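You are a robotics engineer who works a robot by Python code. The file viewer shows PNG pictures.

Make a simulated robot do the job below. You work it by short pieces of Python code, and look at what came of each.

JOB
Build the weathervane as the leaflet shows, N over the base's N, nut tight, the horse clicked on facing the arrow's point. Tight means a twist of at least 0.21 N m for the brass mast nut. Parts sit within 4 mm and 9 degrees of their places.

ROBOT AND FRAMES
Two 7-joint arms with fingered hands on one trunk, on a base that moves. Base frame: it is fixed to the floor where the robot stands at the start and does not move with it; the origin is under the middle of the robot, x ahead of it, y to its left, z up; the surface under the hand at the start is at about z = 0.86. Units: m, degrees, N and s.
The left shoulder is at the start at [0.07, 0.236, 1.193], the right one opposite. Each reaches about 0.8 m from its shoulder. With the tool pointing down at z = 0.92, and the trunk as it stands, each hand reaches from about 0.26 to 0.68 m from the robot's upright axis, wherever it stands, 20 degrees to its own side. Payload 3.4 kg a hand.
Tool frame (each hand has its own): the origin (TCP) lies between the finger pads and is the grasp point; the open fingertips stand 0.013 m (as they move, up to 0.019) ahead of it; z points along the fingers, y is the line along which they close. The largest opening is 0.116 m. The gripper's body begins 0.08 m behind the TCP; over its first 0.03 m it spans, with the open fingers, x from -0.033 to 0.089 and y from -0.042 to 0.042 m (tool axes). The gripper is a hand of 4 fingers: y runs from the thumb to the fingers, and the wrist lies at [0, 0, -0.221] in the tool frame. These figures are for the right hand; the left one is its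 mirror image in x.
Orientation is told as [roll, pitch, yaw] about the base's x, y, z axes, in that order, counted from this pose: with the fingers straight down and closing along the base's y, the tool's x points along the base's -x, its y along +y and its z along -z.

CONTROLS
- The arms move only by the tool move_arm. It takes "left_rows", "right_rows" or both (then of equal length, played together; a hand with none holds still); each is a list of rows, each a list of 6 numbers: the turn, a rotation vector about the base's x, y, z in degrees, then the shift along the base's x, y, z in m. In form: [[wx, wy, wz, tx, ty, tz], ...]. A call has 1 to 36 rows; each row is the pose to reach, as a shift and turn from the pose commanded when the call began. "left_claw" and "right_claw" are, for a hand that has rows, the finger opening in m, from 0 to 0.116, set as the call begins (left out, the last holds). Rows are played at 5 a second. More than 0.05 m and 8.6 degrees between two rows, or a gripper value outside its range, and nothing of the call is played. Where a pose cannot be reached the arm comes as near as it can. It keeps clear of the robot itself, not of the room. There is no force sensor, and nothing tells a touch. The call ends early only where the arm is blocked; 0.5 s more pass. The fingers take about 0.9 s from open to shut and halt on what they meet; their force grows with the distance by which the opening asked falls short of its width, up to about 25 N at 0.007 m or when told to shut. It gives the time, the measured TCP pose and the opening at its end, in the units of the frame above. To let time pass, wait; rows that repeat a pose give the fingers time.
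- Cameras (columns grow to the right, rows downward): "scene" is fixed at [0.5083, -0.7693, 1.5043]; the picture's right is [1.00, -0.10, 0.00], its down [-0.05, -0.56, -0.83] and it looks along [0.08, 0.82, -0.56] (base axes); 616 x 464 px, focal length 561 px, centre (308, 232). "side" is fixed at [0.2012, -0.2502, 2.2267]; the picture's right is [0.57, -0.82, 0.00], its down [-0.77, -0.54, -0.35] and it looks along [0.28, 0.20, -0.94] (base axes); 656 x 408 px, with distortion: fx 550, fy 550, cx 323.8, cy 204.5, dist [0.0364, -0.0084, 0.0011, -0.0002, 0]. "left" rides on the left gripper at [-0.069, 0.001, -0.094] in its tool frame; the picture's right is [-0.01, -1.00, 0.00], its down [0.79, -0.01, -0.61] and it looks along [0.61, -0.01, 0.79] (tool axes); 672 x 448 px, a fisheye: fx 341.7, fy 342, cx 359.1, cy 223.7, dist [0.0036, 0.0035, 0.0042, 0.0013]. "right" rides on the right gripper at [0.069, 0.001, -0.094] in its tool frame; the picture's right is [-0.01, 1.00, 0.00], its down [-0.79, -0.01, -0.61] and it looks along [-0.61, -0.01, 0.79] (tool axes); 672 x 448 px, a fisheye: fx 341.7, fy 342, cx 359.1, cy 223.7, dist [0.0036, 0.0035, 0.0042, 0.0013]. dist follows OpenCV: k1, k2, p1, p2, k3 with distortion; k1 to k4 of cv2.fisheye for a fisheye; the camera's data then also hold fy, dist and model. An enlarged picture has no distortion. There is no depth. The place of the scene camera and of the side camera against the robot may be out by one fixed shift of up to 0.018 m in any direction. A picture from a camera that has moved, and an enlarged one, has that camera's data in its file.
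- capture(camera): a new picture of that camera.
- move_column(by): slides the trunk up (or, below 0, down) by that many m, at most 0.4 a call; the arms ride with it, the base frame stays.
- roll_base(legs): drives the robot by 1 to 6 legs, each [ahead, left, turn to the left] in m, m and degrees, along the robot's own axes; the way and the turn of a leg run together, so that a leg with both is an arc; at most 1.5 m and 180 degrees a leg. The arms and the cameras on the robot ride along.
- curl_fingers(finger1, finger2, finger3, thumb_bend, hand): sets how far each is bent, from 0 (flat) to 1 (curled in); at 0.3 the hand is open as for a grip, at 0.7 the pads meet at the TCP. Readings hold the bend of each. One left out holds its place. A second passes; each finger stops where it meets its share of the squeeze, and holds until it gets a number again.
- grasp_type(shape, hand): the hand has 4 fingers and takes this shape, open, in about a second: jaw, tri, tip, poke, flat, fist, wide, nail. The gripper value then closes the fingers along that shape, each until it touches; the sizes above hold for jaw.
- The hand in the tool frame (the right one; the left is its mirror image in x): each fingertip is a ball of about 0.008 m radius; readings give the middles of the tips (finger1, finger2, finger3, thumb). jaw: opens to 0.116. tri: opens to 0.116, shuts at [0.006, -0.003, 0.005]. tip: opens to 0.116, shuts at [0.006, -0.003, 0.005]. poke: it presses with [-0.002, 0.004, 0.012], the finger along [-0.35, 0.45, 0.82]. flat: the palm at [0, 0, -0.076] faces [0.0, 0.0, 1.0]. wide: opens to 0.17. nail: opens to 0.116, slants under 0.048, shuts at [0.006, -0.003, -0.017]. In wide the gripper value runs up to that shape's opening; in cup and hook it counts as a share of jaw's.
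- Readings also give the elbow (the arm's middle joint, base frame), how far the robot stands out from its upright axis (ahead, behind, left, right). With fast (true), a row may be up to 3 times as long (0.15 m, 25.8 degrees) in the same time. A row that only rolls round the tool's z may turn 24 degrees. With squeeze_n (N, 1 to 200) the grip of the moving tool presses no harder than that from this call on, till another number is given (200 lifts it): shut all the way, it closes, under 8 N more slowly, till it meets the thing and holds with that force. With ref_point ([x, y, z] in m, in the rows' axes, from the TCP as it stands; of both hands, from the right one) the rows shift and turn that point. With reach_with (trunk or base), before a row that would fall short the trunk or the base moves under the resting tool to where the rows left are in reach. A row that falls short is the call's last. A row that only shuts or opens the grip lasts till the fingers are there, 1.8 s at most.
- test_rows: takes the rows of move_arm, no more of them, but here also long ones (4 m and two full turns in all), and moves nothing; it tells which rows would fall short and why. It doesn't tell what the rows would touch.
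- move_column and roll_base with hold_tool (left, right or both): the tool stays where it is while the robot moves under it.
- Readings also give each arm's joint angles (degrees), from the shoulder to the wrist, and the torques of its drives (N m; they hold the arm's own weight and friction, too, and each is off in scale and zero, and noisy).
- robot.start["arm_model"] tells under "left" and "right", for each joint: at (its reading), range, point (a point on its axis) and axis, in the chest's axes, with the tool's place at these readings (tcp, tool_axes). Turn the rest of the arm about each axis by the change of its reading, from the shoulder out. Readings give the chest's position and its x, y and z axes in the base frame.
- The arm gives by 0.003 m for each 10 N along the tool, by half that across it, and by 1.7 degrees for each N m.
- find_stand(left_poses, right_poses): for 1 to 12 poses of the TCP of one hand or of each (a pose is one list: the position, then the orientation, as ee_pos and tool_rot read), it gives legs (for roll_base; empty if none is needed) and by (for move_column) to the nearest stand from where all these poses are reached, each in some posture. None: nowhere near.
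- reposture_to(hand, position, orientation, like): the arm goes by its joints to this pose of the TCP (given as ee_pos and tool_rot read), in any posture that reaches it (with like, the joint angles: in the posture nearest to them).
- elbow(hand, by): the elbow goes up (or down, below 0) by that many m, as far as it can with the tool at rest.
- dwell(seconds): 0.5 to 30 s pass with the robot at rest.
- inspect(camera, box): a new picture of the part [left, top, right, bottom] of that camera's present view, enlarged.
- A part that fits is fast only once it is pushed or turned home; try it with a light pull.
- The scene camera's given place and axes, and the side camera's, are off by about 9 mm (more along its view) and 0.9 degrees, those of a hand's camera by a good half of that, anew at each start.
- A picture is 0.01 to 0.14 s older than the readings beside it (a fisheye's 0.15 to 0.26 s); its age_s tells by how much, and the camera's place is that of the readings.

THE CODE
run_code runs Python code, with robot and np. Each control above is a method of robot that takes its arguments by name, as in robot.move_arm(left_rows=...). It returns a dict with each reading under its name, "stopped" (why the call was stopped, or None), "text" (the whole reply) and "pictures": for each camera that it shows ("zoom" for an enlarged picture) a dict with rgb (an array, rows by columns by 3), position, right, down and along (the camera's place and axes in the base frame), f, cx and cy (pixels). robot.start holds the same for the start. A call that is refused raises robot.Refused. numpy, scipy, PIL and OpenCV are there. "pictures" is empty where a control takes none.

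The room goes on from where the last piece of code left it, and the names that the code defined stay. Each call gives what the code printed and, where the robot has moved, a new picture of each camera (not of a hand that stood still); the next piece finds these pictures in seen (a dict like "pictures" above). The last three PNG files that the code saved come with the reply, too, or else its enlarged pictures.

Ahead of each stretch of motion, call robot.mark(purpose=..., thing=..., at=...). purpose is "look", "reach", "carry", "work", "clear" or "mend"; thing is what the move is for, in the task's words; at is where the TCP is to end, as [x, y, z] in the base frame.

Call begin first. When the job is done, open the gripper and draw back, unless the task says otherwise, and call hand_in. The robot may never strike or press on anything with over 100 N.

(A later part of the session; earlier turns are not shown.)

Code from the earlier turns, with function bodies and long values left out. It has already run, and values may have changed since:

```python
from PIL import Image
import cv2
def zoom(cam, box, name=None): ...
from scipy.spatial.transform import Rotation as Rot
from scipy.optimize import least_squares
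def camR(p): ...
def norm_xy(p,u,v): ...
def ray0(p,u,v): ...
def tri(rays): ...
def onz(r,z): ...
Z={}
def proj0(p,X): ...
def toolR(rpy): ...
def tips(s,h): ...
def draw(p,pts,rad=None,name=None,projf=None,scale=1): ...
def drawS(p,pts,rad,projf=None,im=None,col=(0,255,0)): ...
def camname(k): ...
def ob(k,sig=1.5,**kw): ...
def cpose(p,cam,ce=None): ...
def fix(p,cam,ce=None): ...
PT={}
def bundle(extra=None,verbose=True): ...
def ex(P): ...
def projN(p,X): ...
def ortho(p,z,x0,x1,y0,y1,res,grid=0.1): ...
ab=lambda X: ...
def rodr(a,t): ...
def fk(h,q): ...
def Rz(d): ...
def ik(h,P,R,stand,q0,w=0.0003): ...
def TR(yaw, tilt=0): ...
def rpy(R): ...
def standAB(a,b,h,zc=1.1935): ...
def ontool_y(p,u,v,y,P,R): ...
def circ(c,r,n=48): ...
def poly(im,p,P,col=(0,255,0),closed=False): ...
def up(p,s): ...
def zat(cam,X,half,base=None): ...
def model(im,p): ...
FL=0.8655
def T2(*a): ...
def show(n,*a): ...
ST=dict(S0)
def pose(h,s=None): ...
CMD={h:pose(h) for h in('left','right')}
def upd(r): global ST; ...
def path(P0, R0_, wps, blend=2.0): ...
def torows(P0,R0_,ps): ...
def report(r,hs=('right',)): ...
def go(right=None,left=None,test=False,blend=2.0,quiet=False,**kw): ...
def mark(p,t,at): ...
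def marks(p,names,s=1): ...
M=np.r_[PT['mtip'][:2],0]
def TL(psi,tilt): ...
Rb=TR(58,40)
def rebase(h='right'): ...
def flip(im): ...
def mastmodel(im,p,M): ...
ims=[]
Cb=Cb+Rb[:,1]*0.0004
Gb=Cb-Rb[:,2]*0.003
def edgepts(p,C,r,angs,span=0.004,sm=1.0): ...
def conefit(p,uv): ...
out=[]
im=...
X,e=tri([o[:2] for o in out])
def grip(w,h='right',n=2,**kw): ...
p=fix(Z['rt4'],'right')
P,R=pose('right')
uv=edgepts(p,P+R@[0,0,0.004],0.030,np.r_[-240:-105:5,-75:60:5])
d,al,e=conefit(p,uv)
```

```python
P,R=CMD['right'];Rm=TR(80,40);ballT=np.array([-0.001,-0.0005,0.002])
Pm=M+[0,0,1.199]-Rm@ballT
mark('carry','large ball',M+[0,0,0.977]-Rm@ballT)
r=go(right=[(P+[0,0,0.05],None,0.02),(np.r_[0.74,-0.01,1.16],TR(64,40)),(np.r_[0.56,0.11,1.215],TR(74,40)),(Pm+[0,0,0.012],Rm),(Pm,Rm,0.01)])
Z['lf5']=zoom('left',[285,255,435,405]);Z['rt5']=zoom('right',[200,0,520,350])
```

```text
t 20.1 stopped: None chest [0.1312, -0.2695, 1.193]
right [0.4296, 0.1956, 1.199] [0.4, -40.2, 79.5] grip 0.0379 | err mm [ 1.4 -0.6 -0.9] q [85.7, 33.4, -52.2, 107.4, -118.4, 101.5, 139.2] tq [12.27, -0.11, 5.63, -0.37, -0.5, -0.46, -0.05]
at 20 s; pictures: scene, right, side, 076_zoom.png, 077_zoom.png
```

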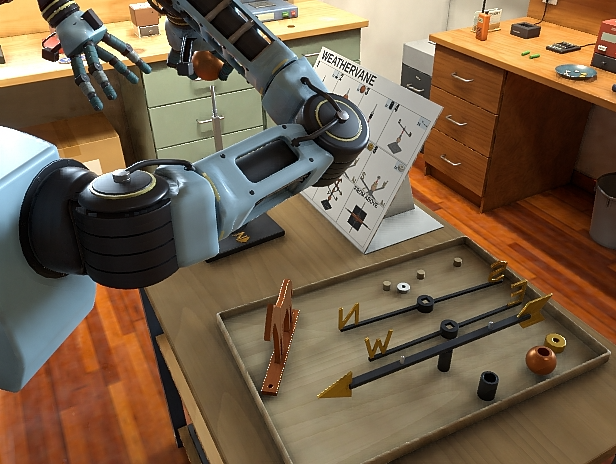

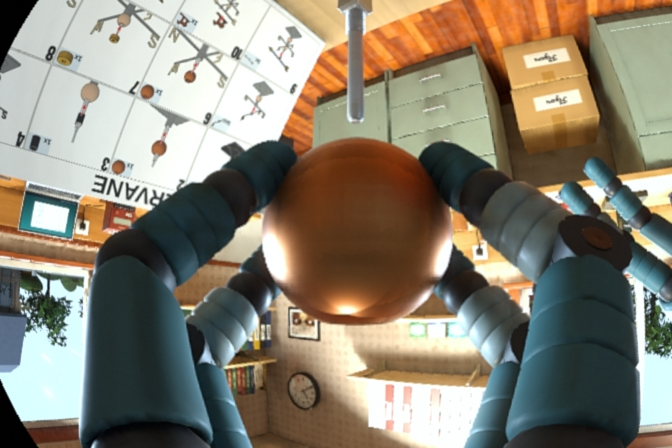

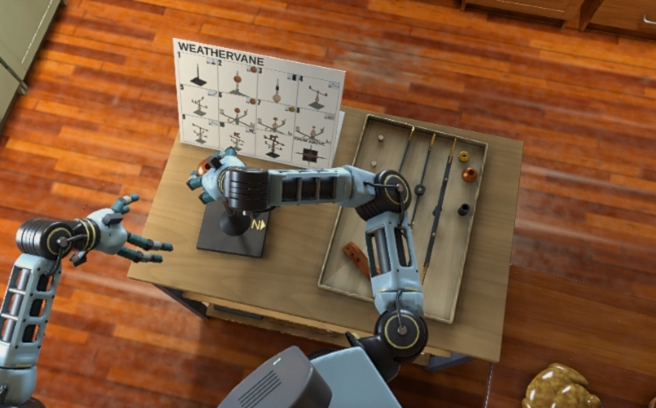

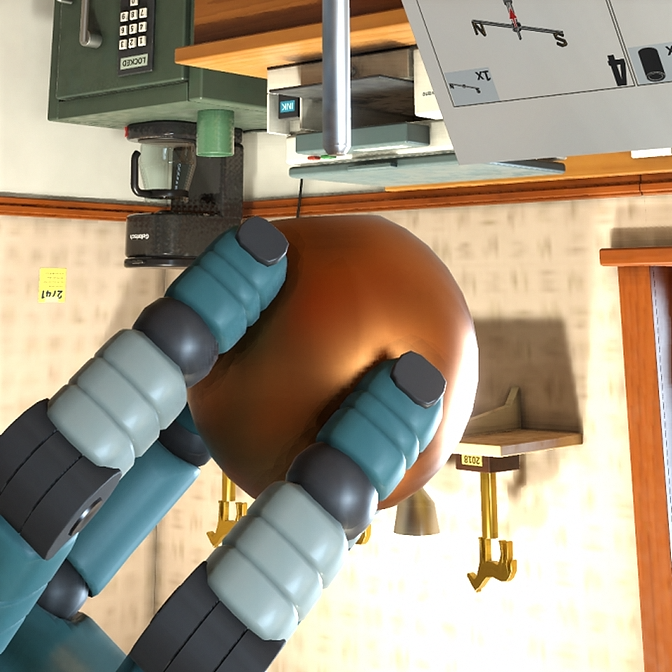

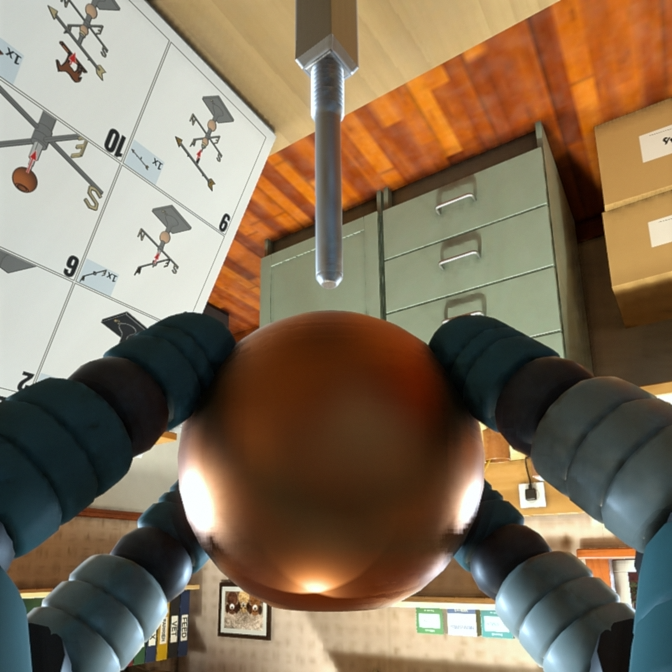

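```python
P,R=pose('right');C0=P+R@ballT
res=[];ims=[]
for k,cam,angs in(('lf5','left',np.r_[-60:65:4,145:175:4]),('rt5','right',np.r_[-125:-55:4,-10:60:4,120:190:4])):
    p=fix(Z[k],cam);uv=edgepts(p,C0,0.030,angs,0.004);d,al,e=conefit(p,uv);res.append((p['position'],d,al));print(k,projN(p,p['position']+d),e,al)
    im=p['rgb'].copy()
    for u,v in uv: cv2.circle(im,(int(u),int(v)),2,(0,255,0),-1)
    poly(im,p,[M+[0,0,1.05],M+[0,0,1.24]],(255,0,0));drawS(p,[p['position']+d*0.2],0.2*np.tan(al),im=im,col=(255,255,0));ims.append(im)
X,e=tri([o[:2] for o in res]);print('ball',X,e,[np.linalg.norm(X-o[0])*np.sin(o[2]) for o in res],R.T@(X-P))
print('tip',tri([ray0(fix(Z['lf5'],'left'),337.5,155),ray0(fix(Z['rt5'],'right'),329,284)]))
Image.fromarray(np.hstack(ims)).save('a.png')
z=zoom('scene',[180,40,250,130],'b.png')
```

```text
lf5 [[330.4927 358.7929]] 0.30989493605392676 0.10379266926354945
rt5 [[330.8535 463.4398]] 0.6639514490422218 0.27997447600187875
ball [0.429  0.1967 1.2005] [0.00014235994320587663, 0.0001423599432056545] [np.float64(0.029205937017544314), np.float64(0.029520271023896285)] [-0.0017  0.0008 -0.0005]
tip (array([0.4294, 0.1983, 1.1604]), [5.716478527724117e-05, 5.7164785277179834e-05])
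at 20 s; pictures: a.png, b.png
```

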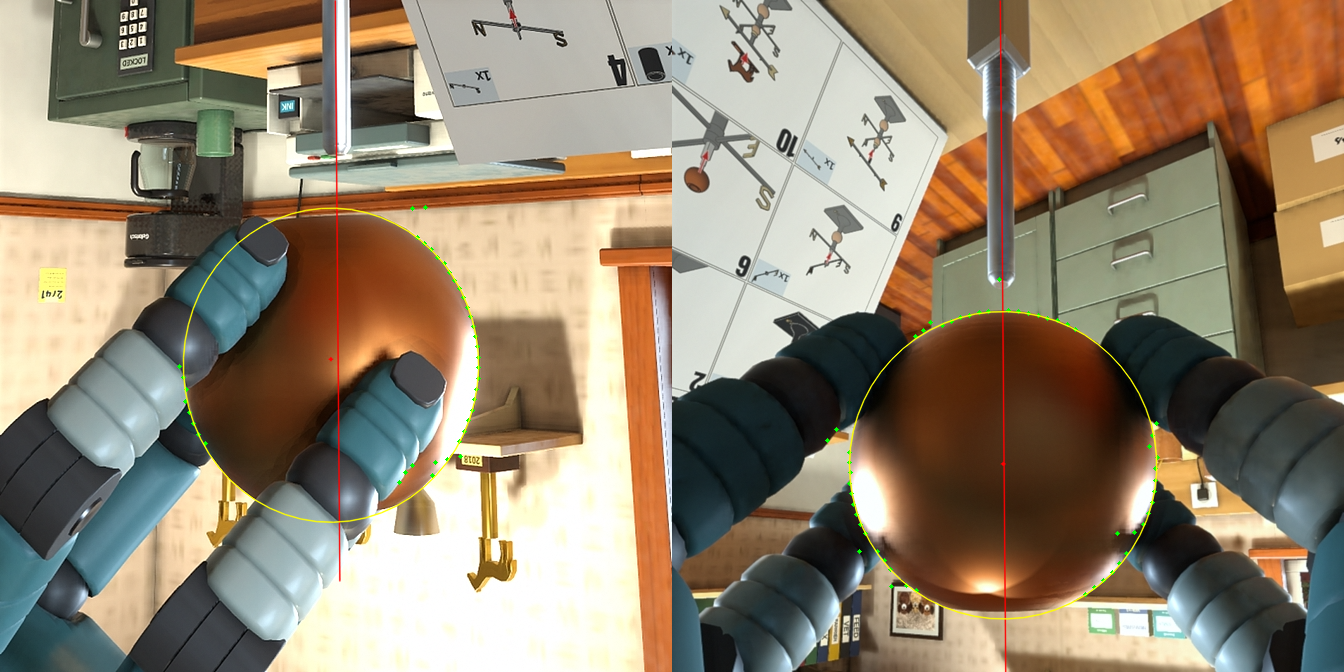

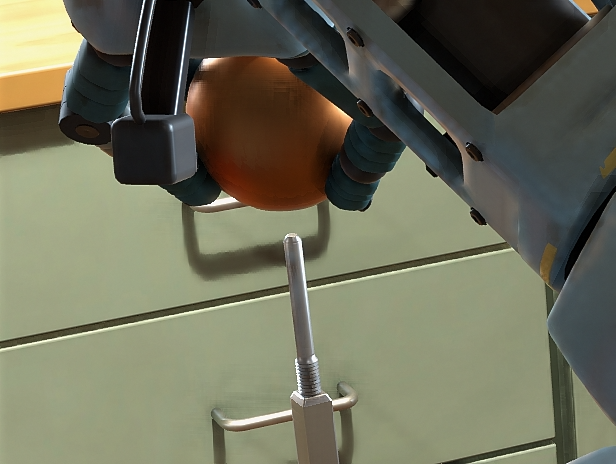

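```python
M=np.array([0.4293,0.1982,0])
P,R=CMD['right'];dx=np.array([0.0003,0.0015,0])
r=go(right=[(P+dx+[0,0,-0.008],None,0.008),(P+dx+[0,0,-0.065],None,0.018)])
def ballfit(rad,C0,angL,angR,boxL,boxR):
    res=[];ims=[]
    for cam,angs,box in(('left',angL,boxL),('right',angR,boxR)):
        p=fix(zoom(cam,box),cam);uv=edgepts(p,C0,rad,angs,0.003);d,al,e=conefit(p,uv);res.append((p['position'],d,al))
        im=p['rgb'].copy()
        for u,v in uv: cv2.circle(im,(int(u),int(v)),2,(0,255,0),-1)
        poly(im,p,[M+[0,0,0.95],M+[0,0,1.24]],(255,0,0));drawS(p,[p['position']+d*0.2],0.2*np.tan(al),im=im,col=(255,255,0));ims.append(im)
    X,e=tri([o[:2] for o in res]);print('ball',X,e,[np.linalg.norm(X-o[0])*np.sin(o[2]) for o in res],'off mm',(X-M)[:2]*1000)
    Image.fromarray(np.hstack(ims)).save('a.png');return X
P,R=pose('right')
X=ballfit(0.0293,P+R@[-0.0017,0.0008,-0.0005],np.r_[-60:65:4,145:175:4],np.r_[-125:-100:4,-80:-55:4,-10:60:4,120:190:4],[295,195,425,335],[200,20,520,400])
```

```text
t 22.2 stopped: None chest [0.1312, -0.2695, 1.193]
right [0.4295, 0.1984, 1.1346] [0.3, -40.2, 79.5] grip 0.0385 | err mm [ 1.   0.7 -0.3] q [77.4, 37.4, -55.3, 113.6, -123.8, 95.6, 141.5] tq [11.77, 0.24, 5.94, 0.2, -0.47, -0.39, -0.02]
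ball [0.4304 0.1973 1.1353] [0.0007126409669315995, 0.0007126409669319922] [np.float64(0.029247761420512882), np.float64(0.029263511554467717)] off mm [ 1.1133 -0.9296]
at 22 s; pictures: scene, right, side, a.png
```

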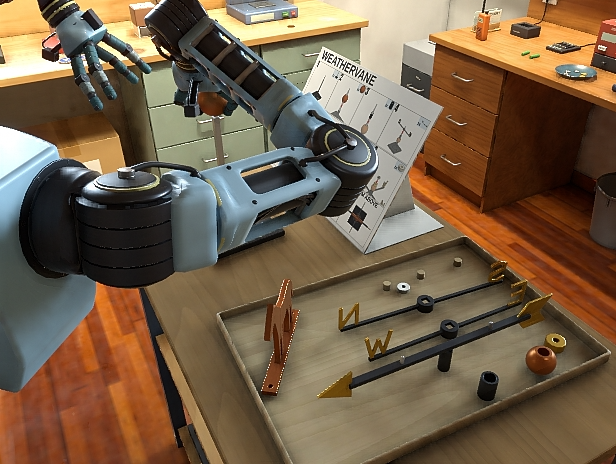

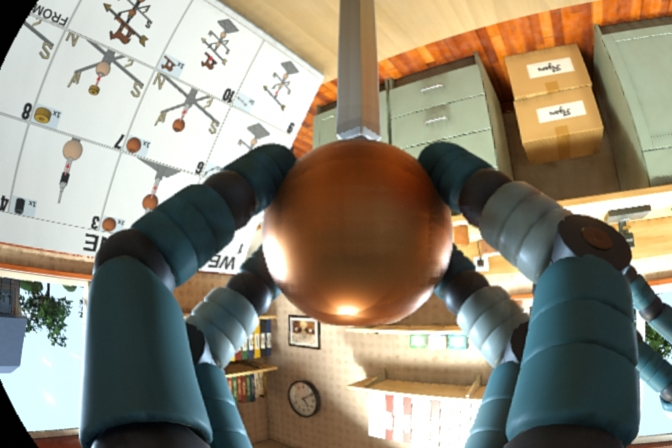

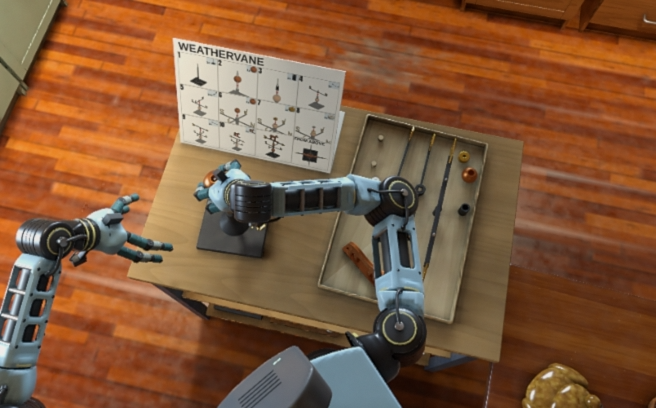

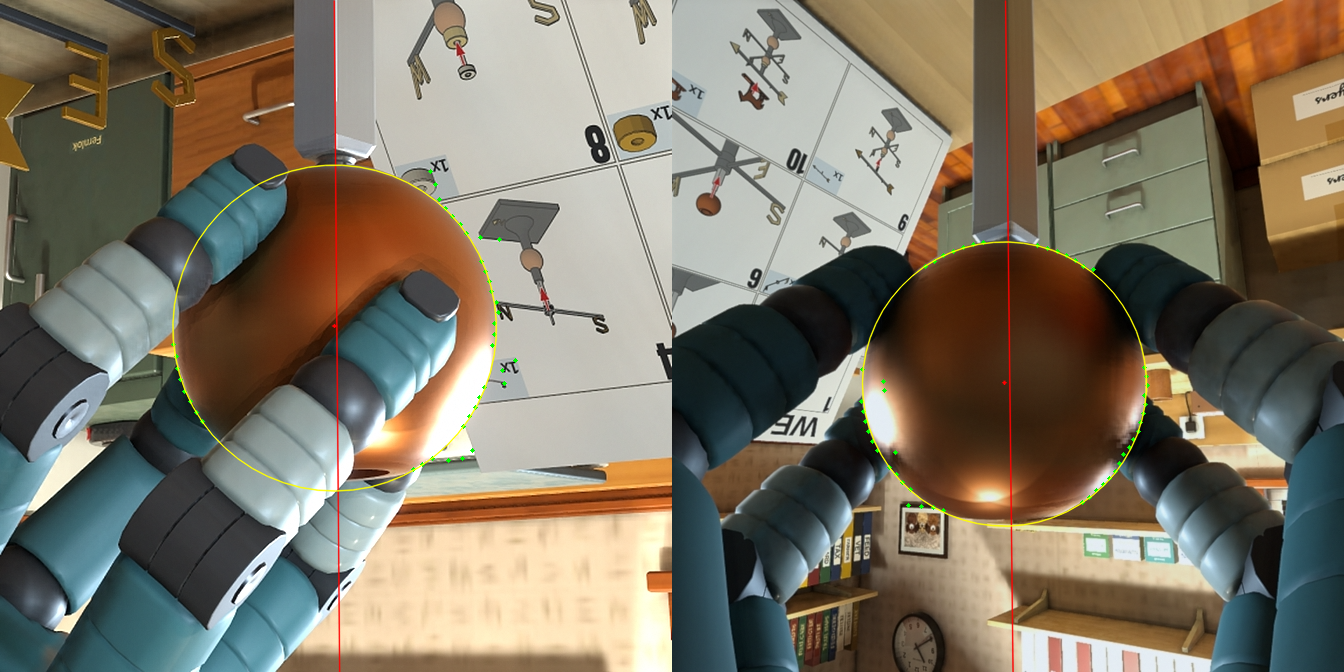

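```python
def hole(im,p,C,ax,h,r,col=(0,255,0)):
    ax=np.array(ax,float);ax/=np.linalg.norm(ax);a=np.cross(ax,[0,1,0]);a/=np.linalg.norm(a);b=np.cross(ax,a);t=np.linspace(0,2*np.pi,60)[:,None]
    poly(im,p,C+ax*h+r*(np.cos(t)*a+np.sin(t)*b),col)
ims=[]
for cam,box in(('left',[335,270,395,310]),('right',[290,270,420,350])):
    p=fix(zoom(cam,box),cam);im=p['rgb'].copy();hole(im,p,X,[0,0,1],0.027,0.0082);hole(im,p,X,[0,0,1],0.027,0.0114,(255,255,0));ims+=[p['rgb'],im]
Image.fromarray(np.vstack([np.hstack(ims[:2]),np.hstack(ims[2:])])).save('a.png')
z=zoom('scene',[180,75,250,135],'b.png')
```

```text
at 22 s; pictures: a.png, b.png
```

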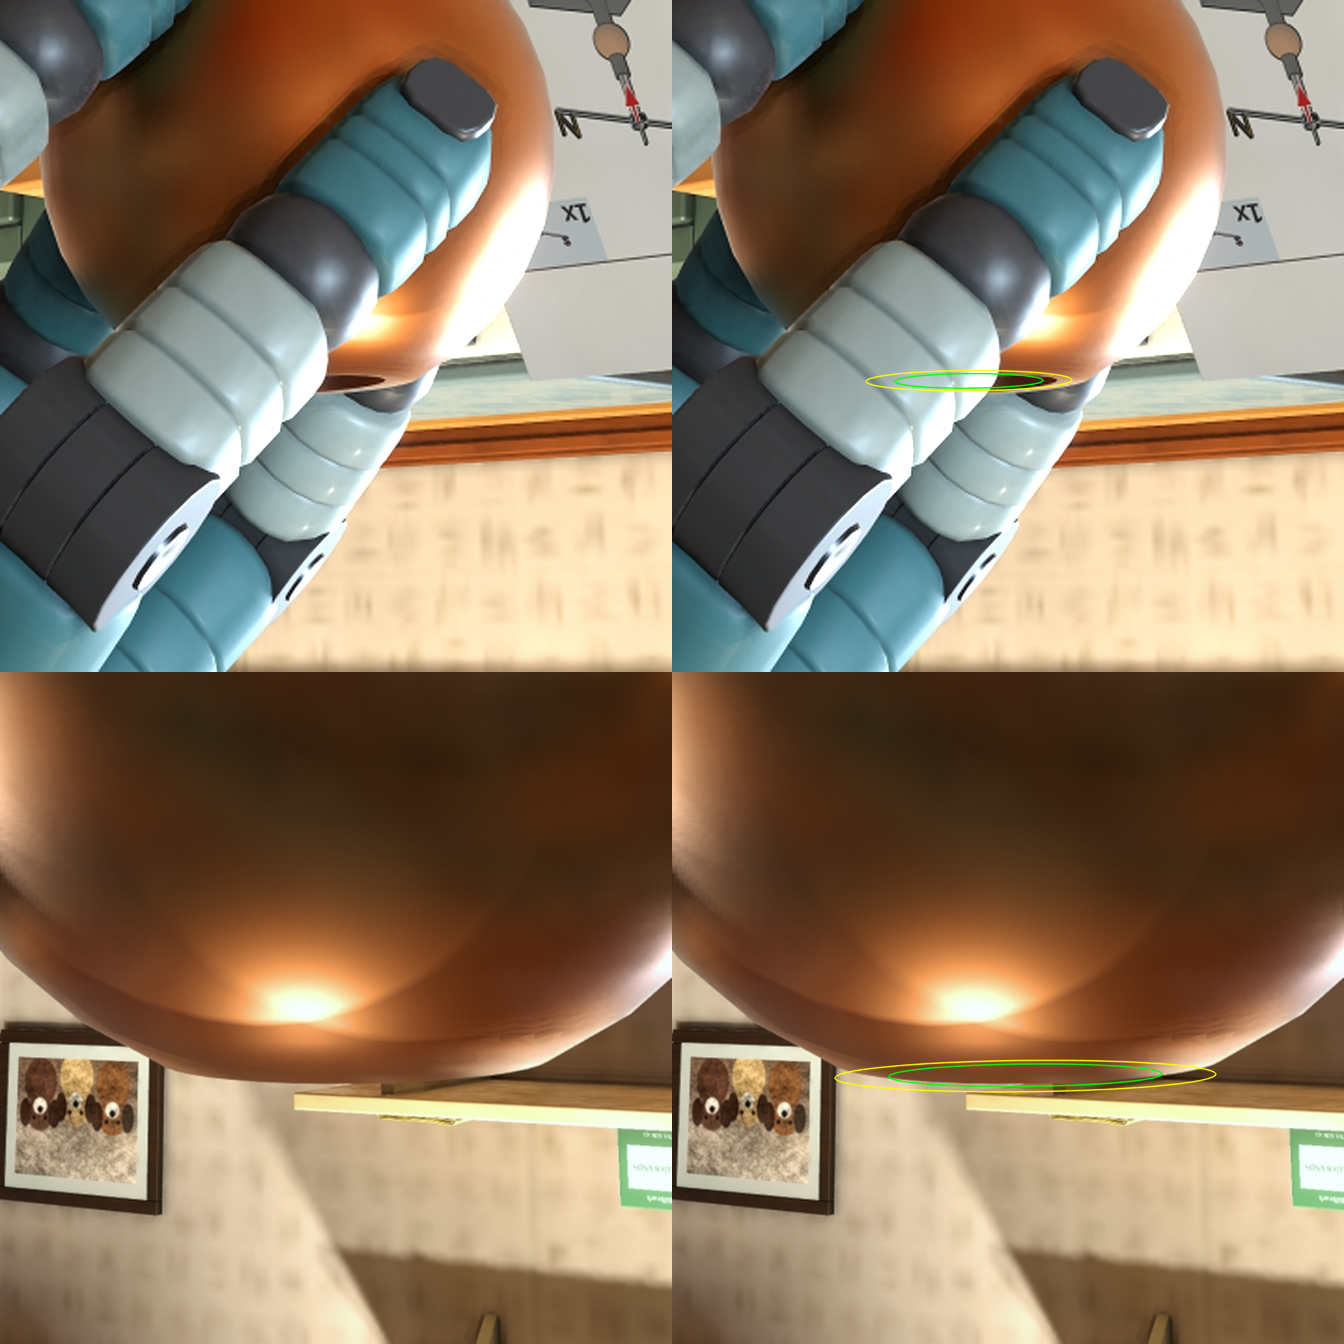

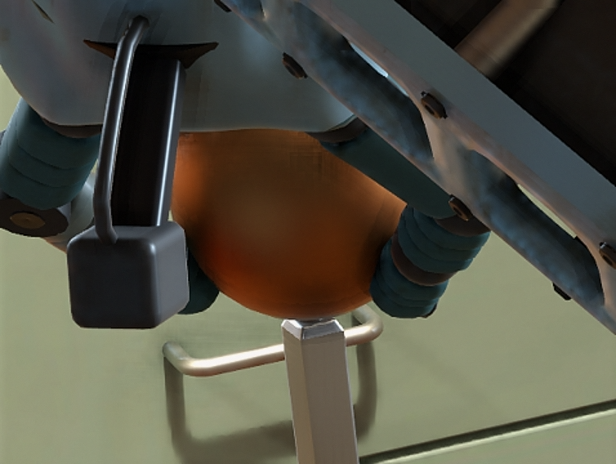

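```python
def crop(p,u0,v0,u1,v1,s=4):
    q=dict(p);q['rgb']=np.ascontiguousarray(p['rgb'][v0:v1,u0:u1]);q['cx']=p['cx']-u0;q['cy']=p['cy']-v0;return up(q,s)
p=crop(fix(Z['lf5'],'left'),220,130,440,260,6);im=p['rgb'].copy()
hole(im,p,np.array([0.429,0.1967,1.2005]),[0,0,1],-0.027,0.0114,(0,255,0));Image.fromarray(im).save('a.png')
g=Z['lf5']['rgb'].astype(float).sum(2)
for u in range(280,400,10):
    c=g[205:235,u-1:u+2].mean(1);print(u,205.5+np.argmin(np.diff(c)),end=' | ')
```

```text
280 218.5 | 290 217.5 | 300 216.5 | 310 216.5 | 320 215.5 | 330 215.5 | 340 214.5 | 350 214.5 | 360 214.5 | 370 214.5 | 380 215.5 | 390 220.5 |
at 22 s; pictures: a.png
```

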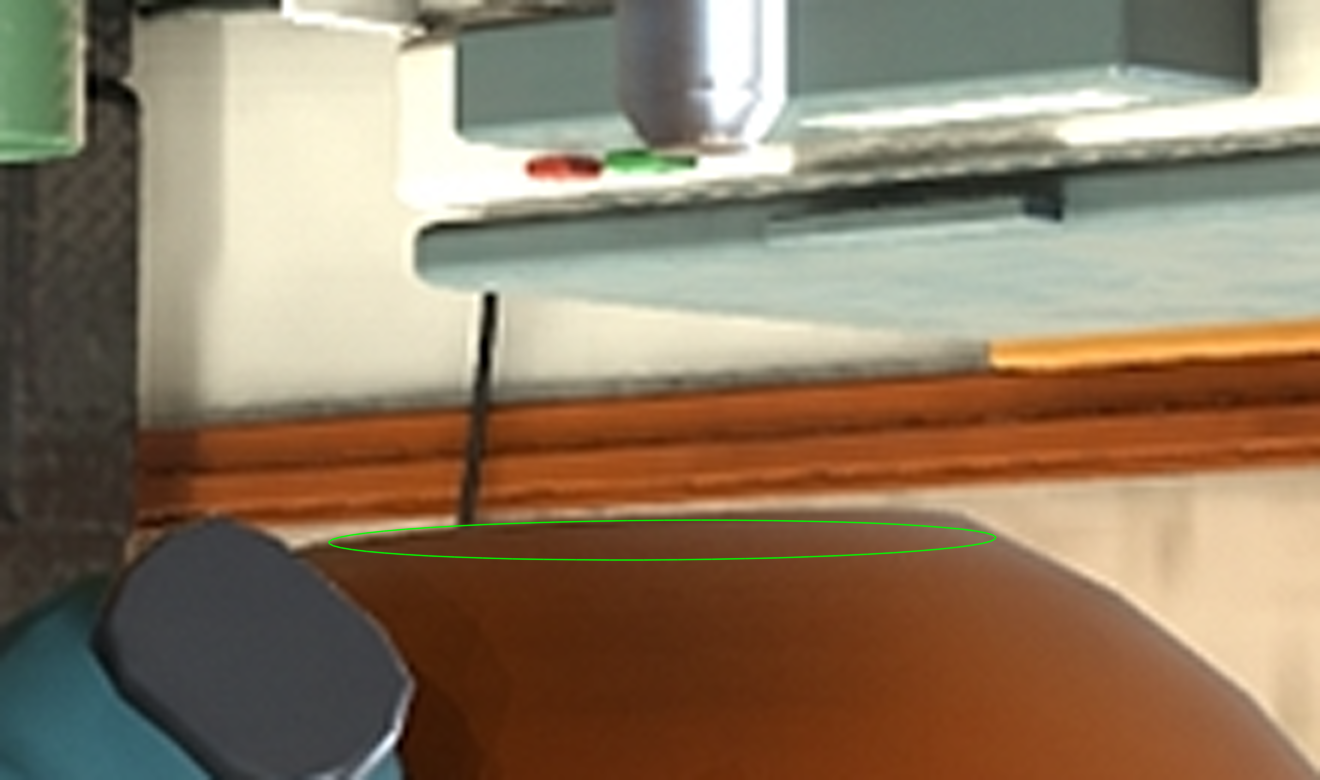

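```python
def about(P,R,C,rv):
    Q=Rot.from_rotvec(np.radians(rv)).as_matrix();return C+Q@(P-C),Q@R
P,R=CMD['right'];Pm_,Rm_=pose('right');C=P+R@[-0.0017,0.0008,-0.0005]
d=np.array([np.cos(np.radians(72)),np.sin(np.radians(72)),0])
P1,R1=about(P,R,C,np.cross(d,[0,0,1])*2.7);P1=P1+[-0.0003,0.0004,0]
r=go(right=[(P1,R1,0.01,3),(P1+[0,0,-0.012],R1,0.005),(P1+[0,0,-0.04],R1,0.012)],blend=1,squeeze_n=10)
P,R=pose('right')
X=ballfit(0.0293,P+R@[-0.0017,0.0008,-0.0005],np.r_[-60:65:4,145:175:4],np.r_[-125:-110:4,-70:-55:4,-10:60:4,120:190:4],[295,150,425,310],[200,20,520,400]);print(R.T@(X-P))
```

```text
t 24.3 stopped: None chest [0.1311, -0.2696, 1.193]
right [0.4298, 0.1975, 1.0935] [-0.2, -43.0, 79.9] grip 0.0383 | err mm [ 1.5 -0.6 -1.4] q [71.6, 40.3, -58.2, 118.3, -131.0, 90.1, 143.9] tq [11.24, 1.0, 6.08, 0.7, -0.57, -0.38, -0.03]
ball [0.4283 0.1983 1.096 ] [0.00026672461057859493, 0.00026672461057863906] [np.float64(0.02914415155619264), np.float64(0.029248608937340024)] off mm [-0.959   0.1384]
[-0.0021  0.0016 -0.0014]
at 24 s; pictures: scene, right, side, a.png
```

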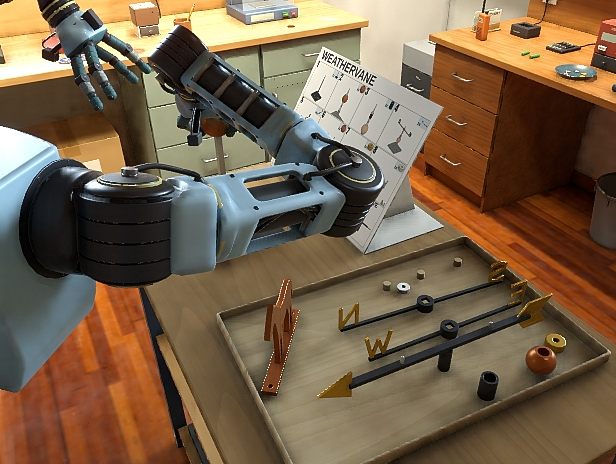

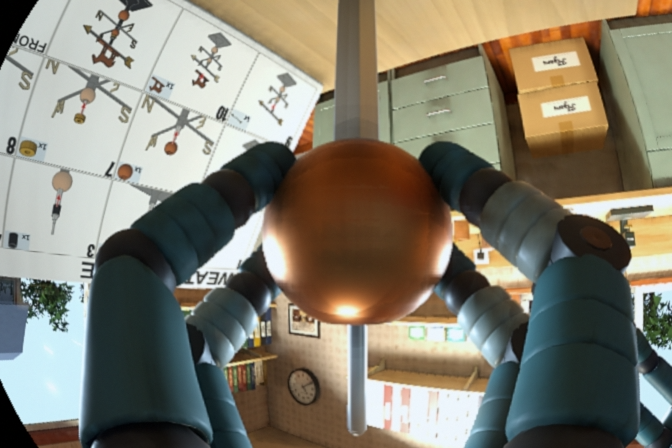

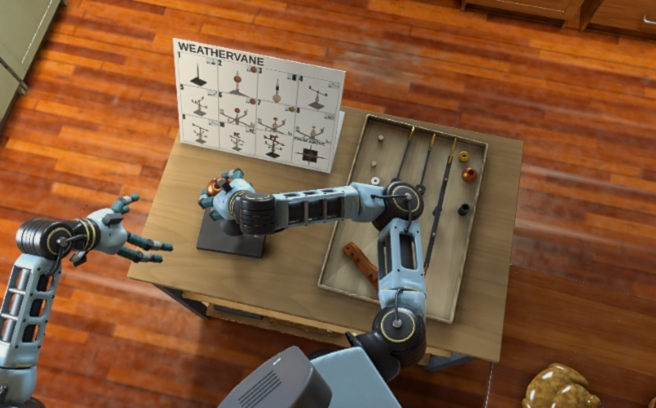

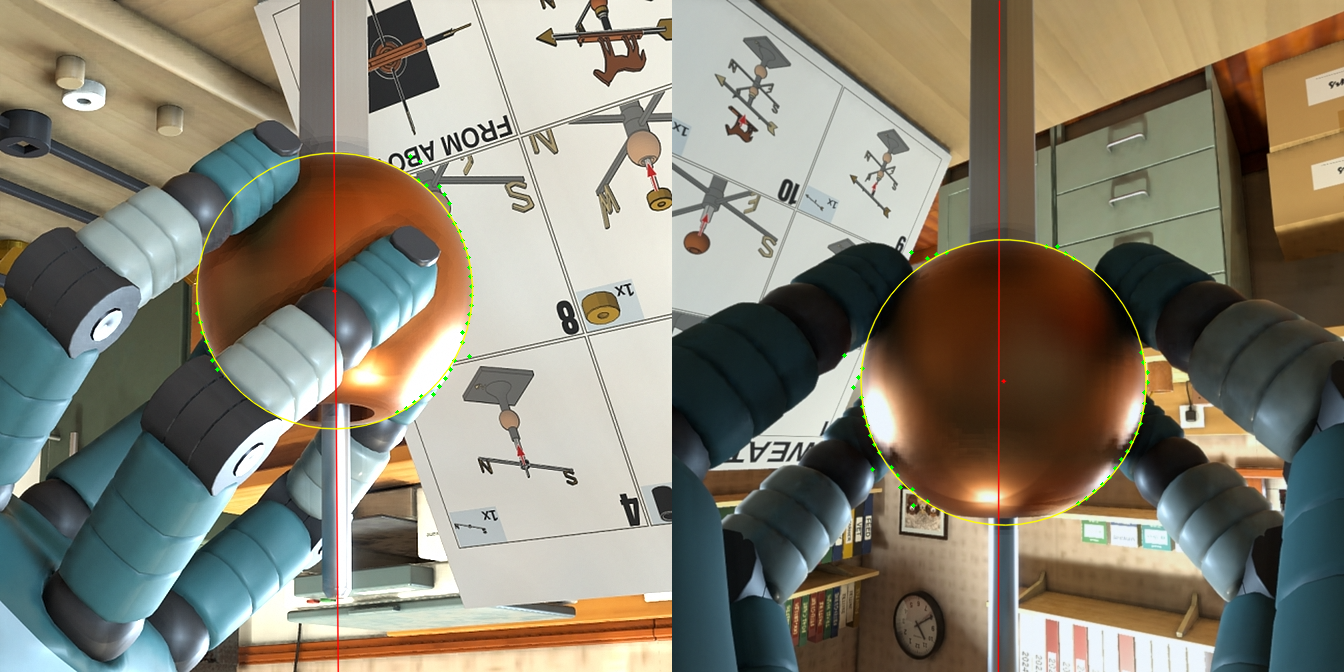

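```python
show('horse ear',('scC',118,124),('sdC',257,221),('right_tray',234,152))
show('horse rump',('scC',171,47),('sdC',115,83),('right_tray',448,135))
show('horse saddle',('scC',145,133),('sdC',200,184),('right_tray',330,104))
STAND=(0.1305,-0.270,68.7,1.1935)
P,R=CMD['right'];print(ST['right_elbow'])
q=np.array(ST['right_joint angles'])
for dz in(0,-0.06,-0.118):
    q,e,pts=ik('right',P+[0,0,dz],R,STAND,q);print(q.round(),e,pts[3],pts[5])
```

```text
horse ear [ 0.5067 -0.1978  1.0009] ab [ 0.3931 -0.376   1.0009] [0.9 0.5 1. ]
horse rump [ 0.5349 -0.1001  0.9598] ab [ 0.4564 -0.2964  0.9598] [2.  5.  4.8]
horse saddle [ 0.5171 -0.1595  0.9601] ab [ 0.4173 -0.3445  0.9601] [0.7 2.  2.2]
[0.6039, -0.1491, 1.1374]
[  72.   40.  -58.  117. -131.   90.  143.] 1.95140272409046e-08 [ 0.6005 -0.1465  1.1377] [0.4012 0.0506 1.2576]
[  65.   42.  -63.  119. -138.   84.  145.] 1.673546290029666e-07 [ 0.6027 -0.1621  1.1133] [0.4012 0.0506 1.1977]
[  59.   43.  -67.  118. -145.   77.  147.] 1.5908450472762764e-07 [ 0.601  -0.1746  1.0919] [0.4012 0.0506 1.1397]
at 24 s; pictures: none, as the robot has not moved
```

```python
P,R=CMD['right']
r=go(right=[(P+[0,0,-0.105],None,0.022),(P+[0,0,-0.1175],None,0.006)]);print(r['right_elbow'])
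P,R=pose('right')
X=ballfit(0.0293,P+R@[-0.0017,0.0008,-0.0005],np.r_[-60:65:4,145:175:4],np.r_[-125:-110:4,-70:-55:4,-10:60:4,120:190:4],[295,50,425,190],[200,20,520,400]);print(R.T@(X-P))
```

```text
t 26.8 stopped: None chest [0.1306, -0.2699, 1.1927]
right [0.4283, 0.1989, 0.9762] [-0.2, -43.0, 79.9] grip 0.0383 | err mm [ 0.   0.8 -1.2] q [59.3, 43.4, -66.9, 118.4, -145.5, 77.3, 148.1] tq [10.88, 0.78, 6.18, 2.06, -0.61, -0.43, -0.02]
[0.6035, -0.1755, 1.0916]
ball [0.4293 0.1981 0.9785] [0.0005758258475632178, 0.0005758258475631294] [np.float64(0.029888207272724936), np.float64(0.029069464846323733)] off mm [ 0.0296 -0.062 ]
[-0.0012 -0.0012 -0.0021]
at 27 s; pictures: scene, right, side, a.png
```

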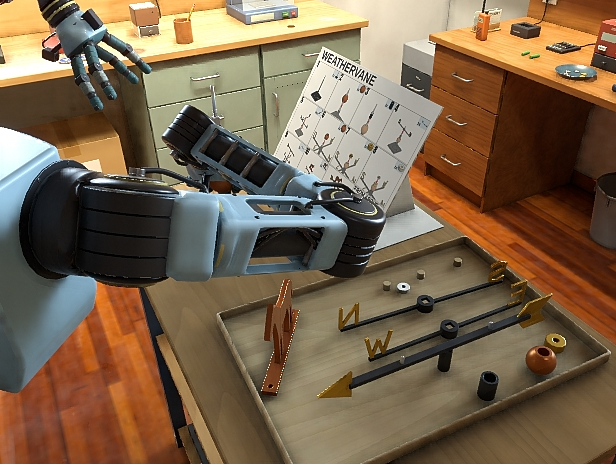

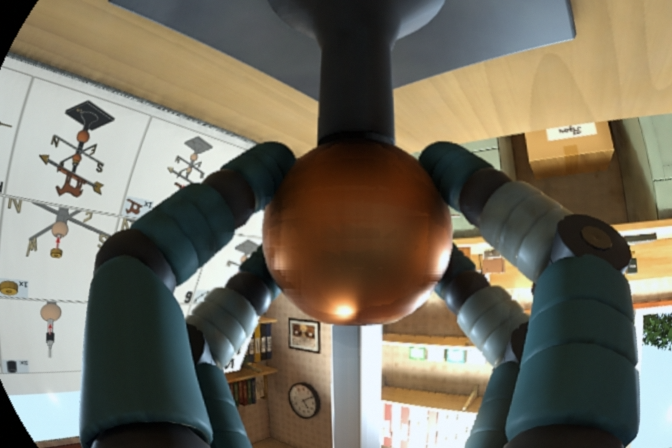

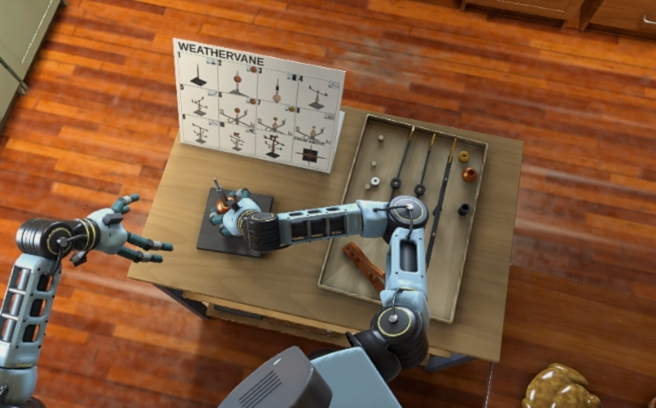

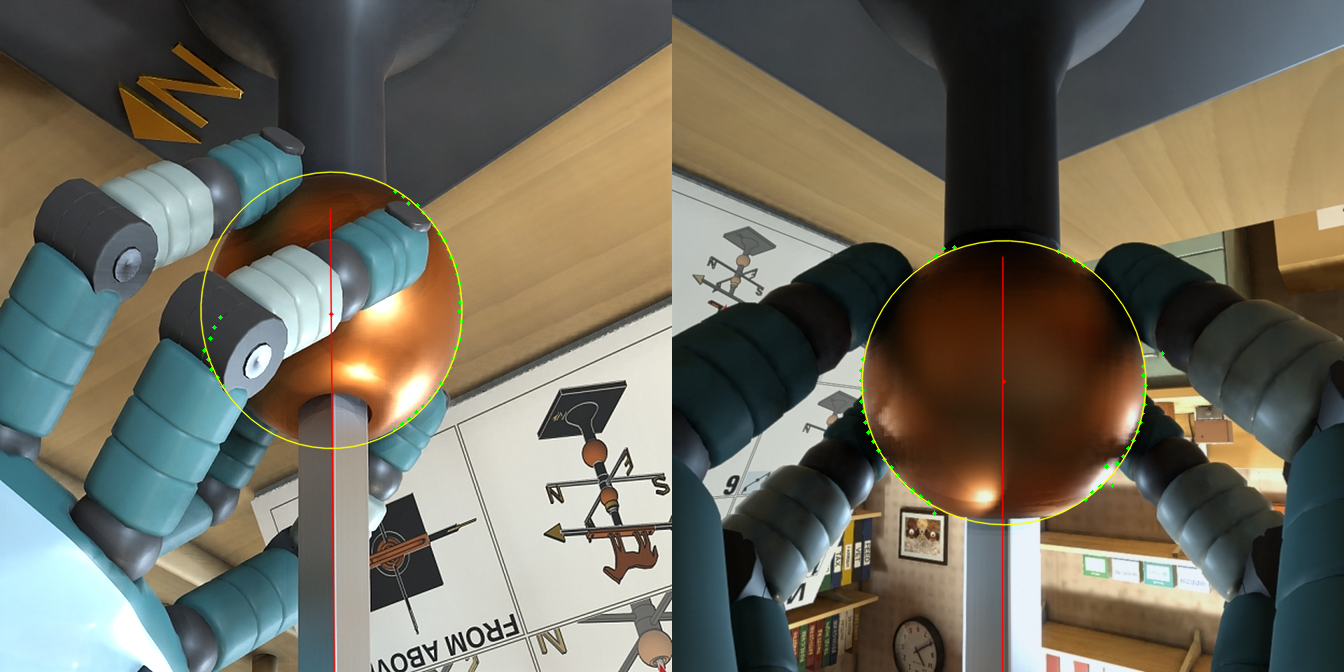

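```python
P,R=CMD['right']
mark('clear','large ball',P-R[:,2]*0.09)
r=upd(robot.grasp_type(shape='tip',hand='right'));print(r['right_fingertips'],r['right_bend'],r['right_grip_width'],r['right_shape'])
Rs=TR(98,40);Cs=np.r_[PT['sleeve'][:2],0.8905]
Gs=Cs-Rs@[0.006,-0.003,0.005]
wp=[(P-R[:,2]*0.075+[0,0,0.0],R,0.03),(np.r_[0.50,0.02,1.09],TR(84,41)),(np.r_[0.70,-0.20,1.08],TR(94,40)),(Gs-Rs[:,2]*0.075+[0,0,0.01],Rs),(Gs-Rs[:,2]*0.05,Rs,0.02)]
go(right=wp+[(Gs,Rs)],test=True)
q=np.array(ST['right_joint angles'])
for Pp,Rp in path(P,R,wp)[::2]:
    q,e,pts=ik('right',Pp,Rp,STAND,q);print(Pp,q.round(),round(e,4),pts[3])
```

```text
[[0.0179, 0.0618, 0.0063], [-0.0188, 0.0617, 0.0056], [-0.0197, -0.0637, 0.0058], [0.0176, -0.0642, 0.0049]] [0.33, 0.33, 0.31, 0.3] 0.1147 tip
24 rows: right hand would fall short: row 6, 7, 8, 9, 10, 11, 12, 13, 14, 15, 16, 17, 18, 19, 20, 21, 22, 23, 24 (row 6: joint 4 at its end (1 is at the shoulder); short by 0.006 m and 0.0 degrees; another posture of the arm reaches the last pose; with reach_with the robot looks for a place from which the rows are in reach)
right fingertips at the last pose, as now bent (base frame): [[0.733, -0.287, 0.88], [0.729, -0.258, 0.905], [0.854, -0.242, 0.905], [0.859, -0.269, 0.881]]
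[0.4273 0.193  0.983 ] [  60.   44.  -67.  119. -144.   78.  148.] 0.0 [ 0.6032 -0.1763  1.0949]
[0.4221 0.1593 1.0194] [  62.   48.  -63.  128. -140.   84.  150.] 0.0 [ 0.614  -0.1875  1.1087]
[0.446  0.1055 1.0516] [  62.   61.  -57.  139. -129.   84.  148.] 0.0 [ 0.6384 -0.2412  1.1356]
[0.4849 0.0441 1.079 ] [  45.   76.  -28.  143. -110.   81.  136.] 0.0138 [ 0.6457 -0.3182  1.1542]
[ 0.5318 -0.015   1.0884] [  13.   41.   23.  143. -112.  114.  106.] 0.0214 [ 0.5764 -0.294   1.0069]
[ 0.5842 -0.0727  1.0858] [  -3.   37.   50.  143. -103.  114.   89.] 0.0082 [ 0.5488 -0.351   0.9889]
[ 0.6366 -0.1303  1.0832] [-13.  36.  68. 136. -95. 114.  73.] 0.0 [ 0.5328 -0.3934  0.9924]
[ 0.6885 -0.1875  1.0786] [-22.  39.  79. 122. -89. 114.  58.] 0.0 [ 0.5309 -0.428   1.012 ]
[ 0.7321 -0.2373  1.043 ] [-28.  38.  83. 109. -91. 114.  41.] 0.0 [ 0.5209 -0.4445  1.0168]
[ 0.7726 -0.2844  0.9961] [-30.  39.  84.  94. -95. 112.  24.] 0.0 [ 0.5212 -0.4524  1.0241]
[ 0.7976 -0.3079  0.9541] [-31.  41.  81.  82. -97. 109.  12.] 0.0 [ 0.5273 -0.4527  1.0299]
[ 0.7968 -0.2992  0.9365] [-30.  39.  79.  82. -98. 107.  11.] 0.0 [ 0.5233 -0.4497  1.0234]
at 28 s; pictures: scene, right, side
```

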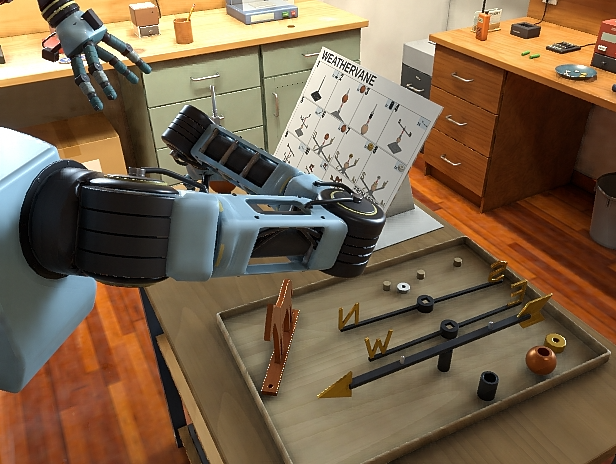

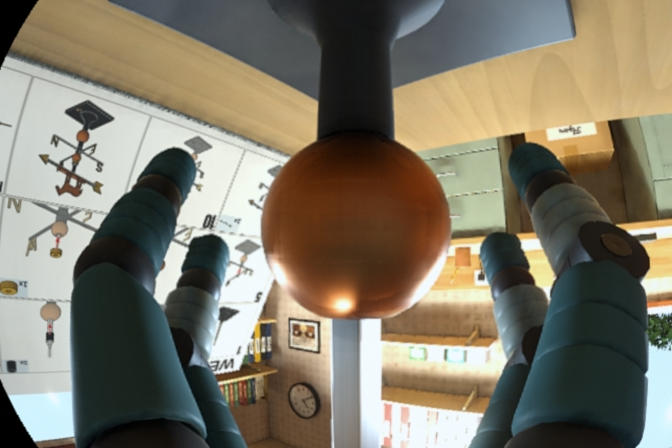

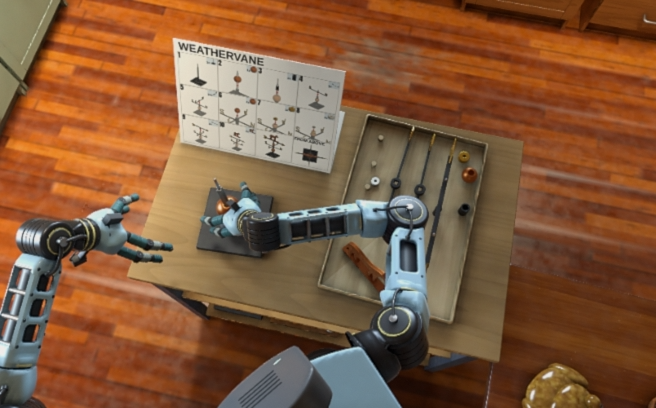

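```python
def seg(a,b,n=20): return np.linspace(np.array(a,float),np.array(b,float),n)
OB={}
OB['horse']=np.vstack([seg([0.5067,-0.198,1.003],[0.517,-0.16,0.965]),seg([0.517,-0.16,0.965],[0.539,-0.085,0.965]),seg([0.5067,-0.198,1.003],[0.497,-0.23,0.975])])
OB['mast']=seg(M+[0,0,0.95],M+[0,0,1.16],40)
OB['leaf']=np.vstack([seg([0.8267,0.1342,1.126],[0.6635,0.5217,1.126],40),seg([0.8267,0.1342,1.126],[0.6887,0.0749,0.866],40),seg([0.745,0.328,1.126],[0.607,0.269,0.866],40)])
OB['arrow']=np.vstack([seg([0.558,-0.2827,0.909],[0.893,-0.1645,0.912],60),seg([0.89,-0.166,0.936],[0.93,-0.152,0.936]),[PT['pinF'],PT['pinT']],[[0.603,-0.267,0.93]]])
OB['ns']=np.vstack([seg([0.614,-0.136,0.92],[0.641,-0.1265,0.92]),seg([0.88,-0.042,0.917],[0.906,-0.033,0.917])])
OB['ew']=np.vstack([seg([0.645,-0.194,0.92],[0.68,-0.182,0.92]),seg([0.885,-0.108,0.92],[0.915,-0.098,0.92])])
def dseg(pts,a,b):
    d=b-a;t=np.clip((pts-a)@d/(d@d+1e-12),0,1);return np.linalg.norm(pts-a-t[:,None]*d,axis=1).min()
def sim(wp,h='right',w=0.07,skip=(),every=3,q=None,start=None):
    q=np.array(ST[h+'_joint angles']) if q is None else q;worst={};P0,R0_=start or CMD[h];ps=path(P0,R0_,wp);sg=1 if h=='right' else -1
    stand=(STAND[0],STAND[1],STAND[2],ST['chest position'][2])
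    for i,(P,R) in enumerate(ps):
        q,e,J=ik(h,P,R,stand,q);t=lambda x,y,z:P+R@[sg*x,y,z]
        caps={'upper':(J[1],J[3],0.05),'elbow':(J[3],J[3],0.065),'fore':(J[3],J[5],0.042),'wrist':(J[5],J[5],0.055),'hand':(J[5],t(0,0,-0.11),0.042),'cam':(t(0.04,0,-0.11),t(0.08,0,-0.108),0.017),'box':(t(-0.043,0,-0.1),t(-0.043,0,-0.115),0.014)}
        for x in(-0.019,0.019):
            for s in(-1,1): caps[f'f{x}{s}']=(t(x,s*0.055,-0.035),t(x,s*(w/2+0.008),0.005),0.009)
        for n,(a,b,rad) in caps.items():
            for o,pts in OB.items():
                if o in skip: continue
                c=dseg(pts,a,b)-rad
                if c<worst.get(o,(9,))[0]: worst[o]=(round(c,3),n,i)
        if i%every==0 or i==len(ps)-1 or e>0.002: print(i,P.round(3),q.round(),round(e,4),'elb',J[3].round(2))
    print(worst);return q
wp=[(P-R[:,2]*0.06,R,0.03),(np.r_[0.55,0.12,1.07],TR(80,42)),(np.r_[0.72,-0.02,1.07],TR(82,40)),(np.r_[0.82,-0.24,1.04],TR(94,40)),(Gs-Rs[:,2]*0.075+[0,0,0.01],Rs),(Gs-Rs[:,2]*0.05,Rs,0.02)]
sim(wp+[(Gs,Rs,0.02)],w=0.114);go(right=wp+[(Gs,Rs)],test=True);
```

```text
0 [0.427 0.193 0.983] [  60.   44.  -67.  119. -144.   78.  148.] 0.0 elb [ 0.6  -0.18  1.09]
3 [0.451 0.149 1.033] [  62.   54.  -60.  129. -134.   82.  146.] 0.0 elb [ 0.63 -0.21  1.12]
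6 [0.553 0.114 1.068] [  61.   75.  -52.  128. -116.   70.  131.] 0.0 elb [ 0.65 -0.3   1.16]
9 [0.643 0.044 1.07 ] [ 61. 100. -54. 126. -94.  53. 109.] 0.0 elb [ 0.63 -0.4   1.22]
12 [ 0.725 -0.034  1.068] [ 66. 114. -65. 116. -72.  49.  77.] 0.0 elb [ 0.59 -0.46  1.24]
15 [ 0.774 -0.138  1.054] [ 76. 124. -78. 105. -55.  58.  44.] 0.0 elb [ 0.56 -0.5   1.23]
18 [ 0.814 -0.241  1.033] [ 83. 126. -87.  87. -48.  72.  19.] 0.0 elb [ 0.55 -0.51  1.21]
21 [ 0.799 -0.308  0.962] [  89.  131. -101.   82.  -46.   74.    1.] 0.0 elb [ 0.53 -0.52  1.19]
24 [ 0.794 -0.28   0.913] [  92.  128. -110.   83.  -47.   66.    0.] 0.0 elb [ 0.54 -0.51  1.18]
26 [ 0.792 -0.267  0.898] [  93.  126. -113.   83.  -46.   63.    0.] 0.0 elb [ 0.54 -0.51  1.17]
{'horse': (np.float64(0.07), 'elbow', 0), 'mast': (np.float64(0.022), 'f-0.0191', 4), 'leaf': (np.float64(0.094), 'f-0.019-1', 9), 'arrow': (np.float64(0.025), 'f-0.0191', 26), 'ns': (np.float64(0.114), 'elbow', 0), 'ew': (np.float64(0.081), 'f-0.0191', 26)}
25 rows: every row is in reach
right fingertips at the last pose, as now bent (base frame): [[0.733, -0.287, 0.88], [0.729, -0.258, 0.905], [0.854, -0.242, 0.905], [0.859, -0.269, 0.881]]
at 28 s; pictures: scene, side
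```

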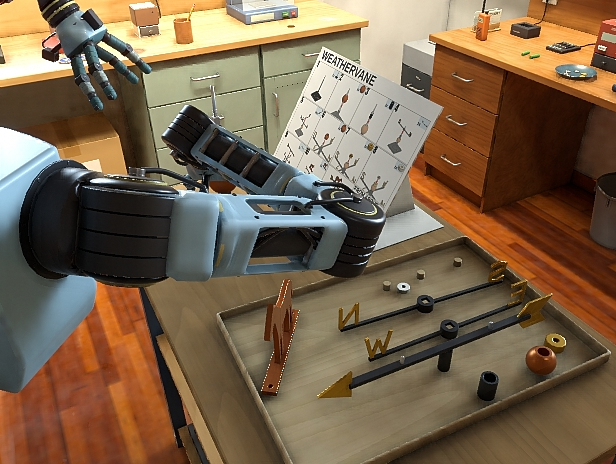

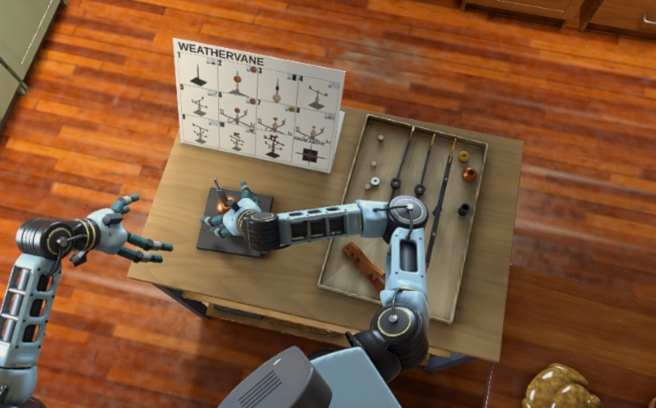

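```python
P,R=CMD['right']
mark('clear','large ball',P-R[:,2]*0.075)
go(right=[(P-R[:,2]*0.075,R,0.035)],quiet=True,blend=1)
mark('reach','sleeve',Gs)
r=go(right=wp[1:],right_claw=0.042)
print(r['right_fingertips'],r['right_bend'],r['right_elbow'])
def cyl(im,p,c,r,z0,z1,ri=None,col=(0,255,0)):
    poly(im,p,circ([c[0],c[1],z1],r),col);poly(im,p,circ([c[0],c[1],z0],r),col)
    if ri: poly(im,p,circ([c[0],c[1],z1],ri),col)
p=fix(zoom('right',[230,60,490,300]),'right');Z['rt6']=p;im=p['rgb'].copy();cyl(im,p,PT['sleeve'],0.012,FL,0.8997,0.0082);drawS(p,tips(ST,'right'),0.008,im=im,col=(255,255,0));Image.fromarray(im).save('a.png')
```

```text
t 34.7 stopped: None chest [0.1316, -0.2706, 1.1915]
right [0.7966, -0.3007, 0.9364] [0.4, -40.1, 97.6] grip 0.0428 | err mm [-0.2 -1.5 -0.1] q [87.0, 129.1, -105.1, 82.0, -43.2, 69.1, -1.5] tq [-3.01, 0.3, 6.03, -0.8, 0.52, 0.03, 0.02]
[[0.0189, 0.0279, 0.005], [-0.0193, 0.0281, 0.0048], [-0.0188, -0.0286, 0.0051], [0.0175, -0.0293, 0.0039]] [0.56, 0.55, 0.55, 0.55] [0.5324, -0.5185, 1.1905]
at 35 s; pictures: scene, right, side, a.png
```

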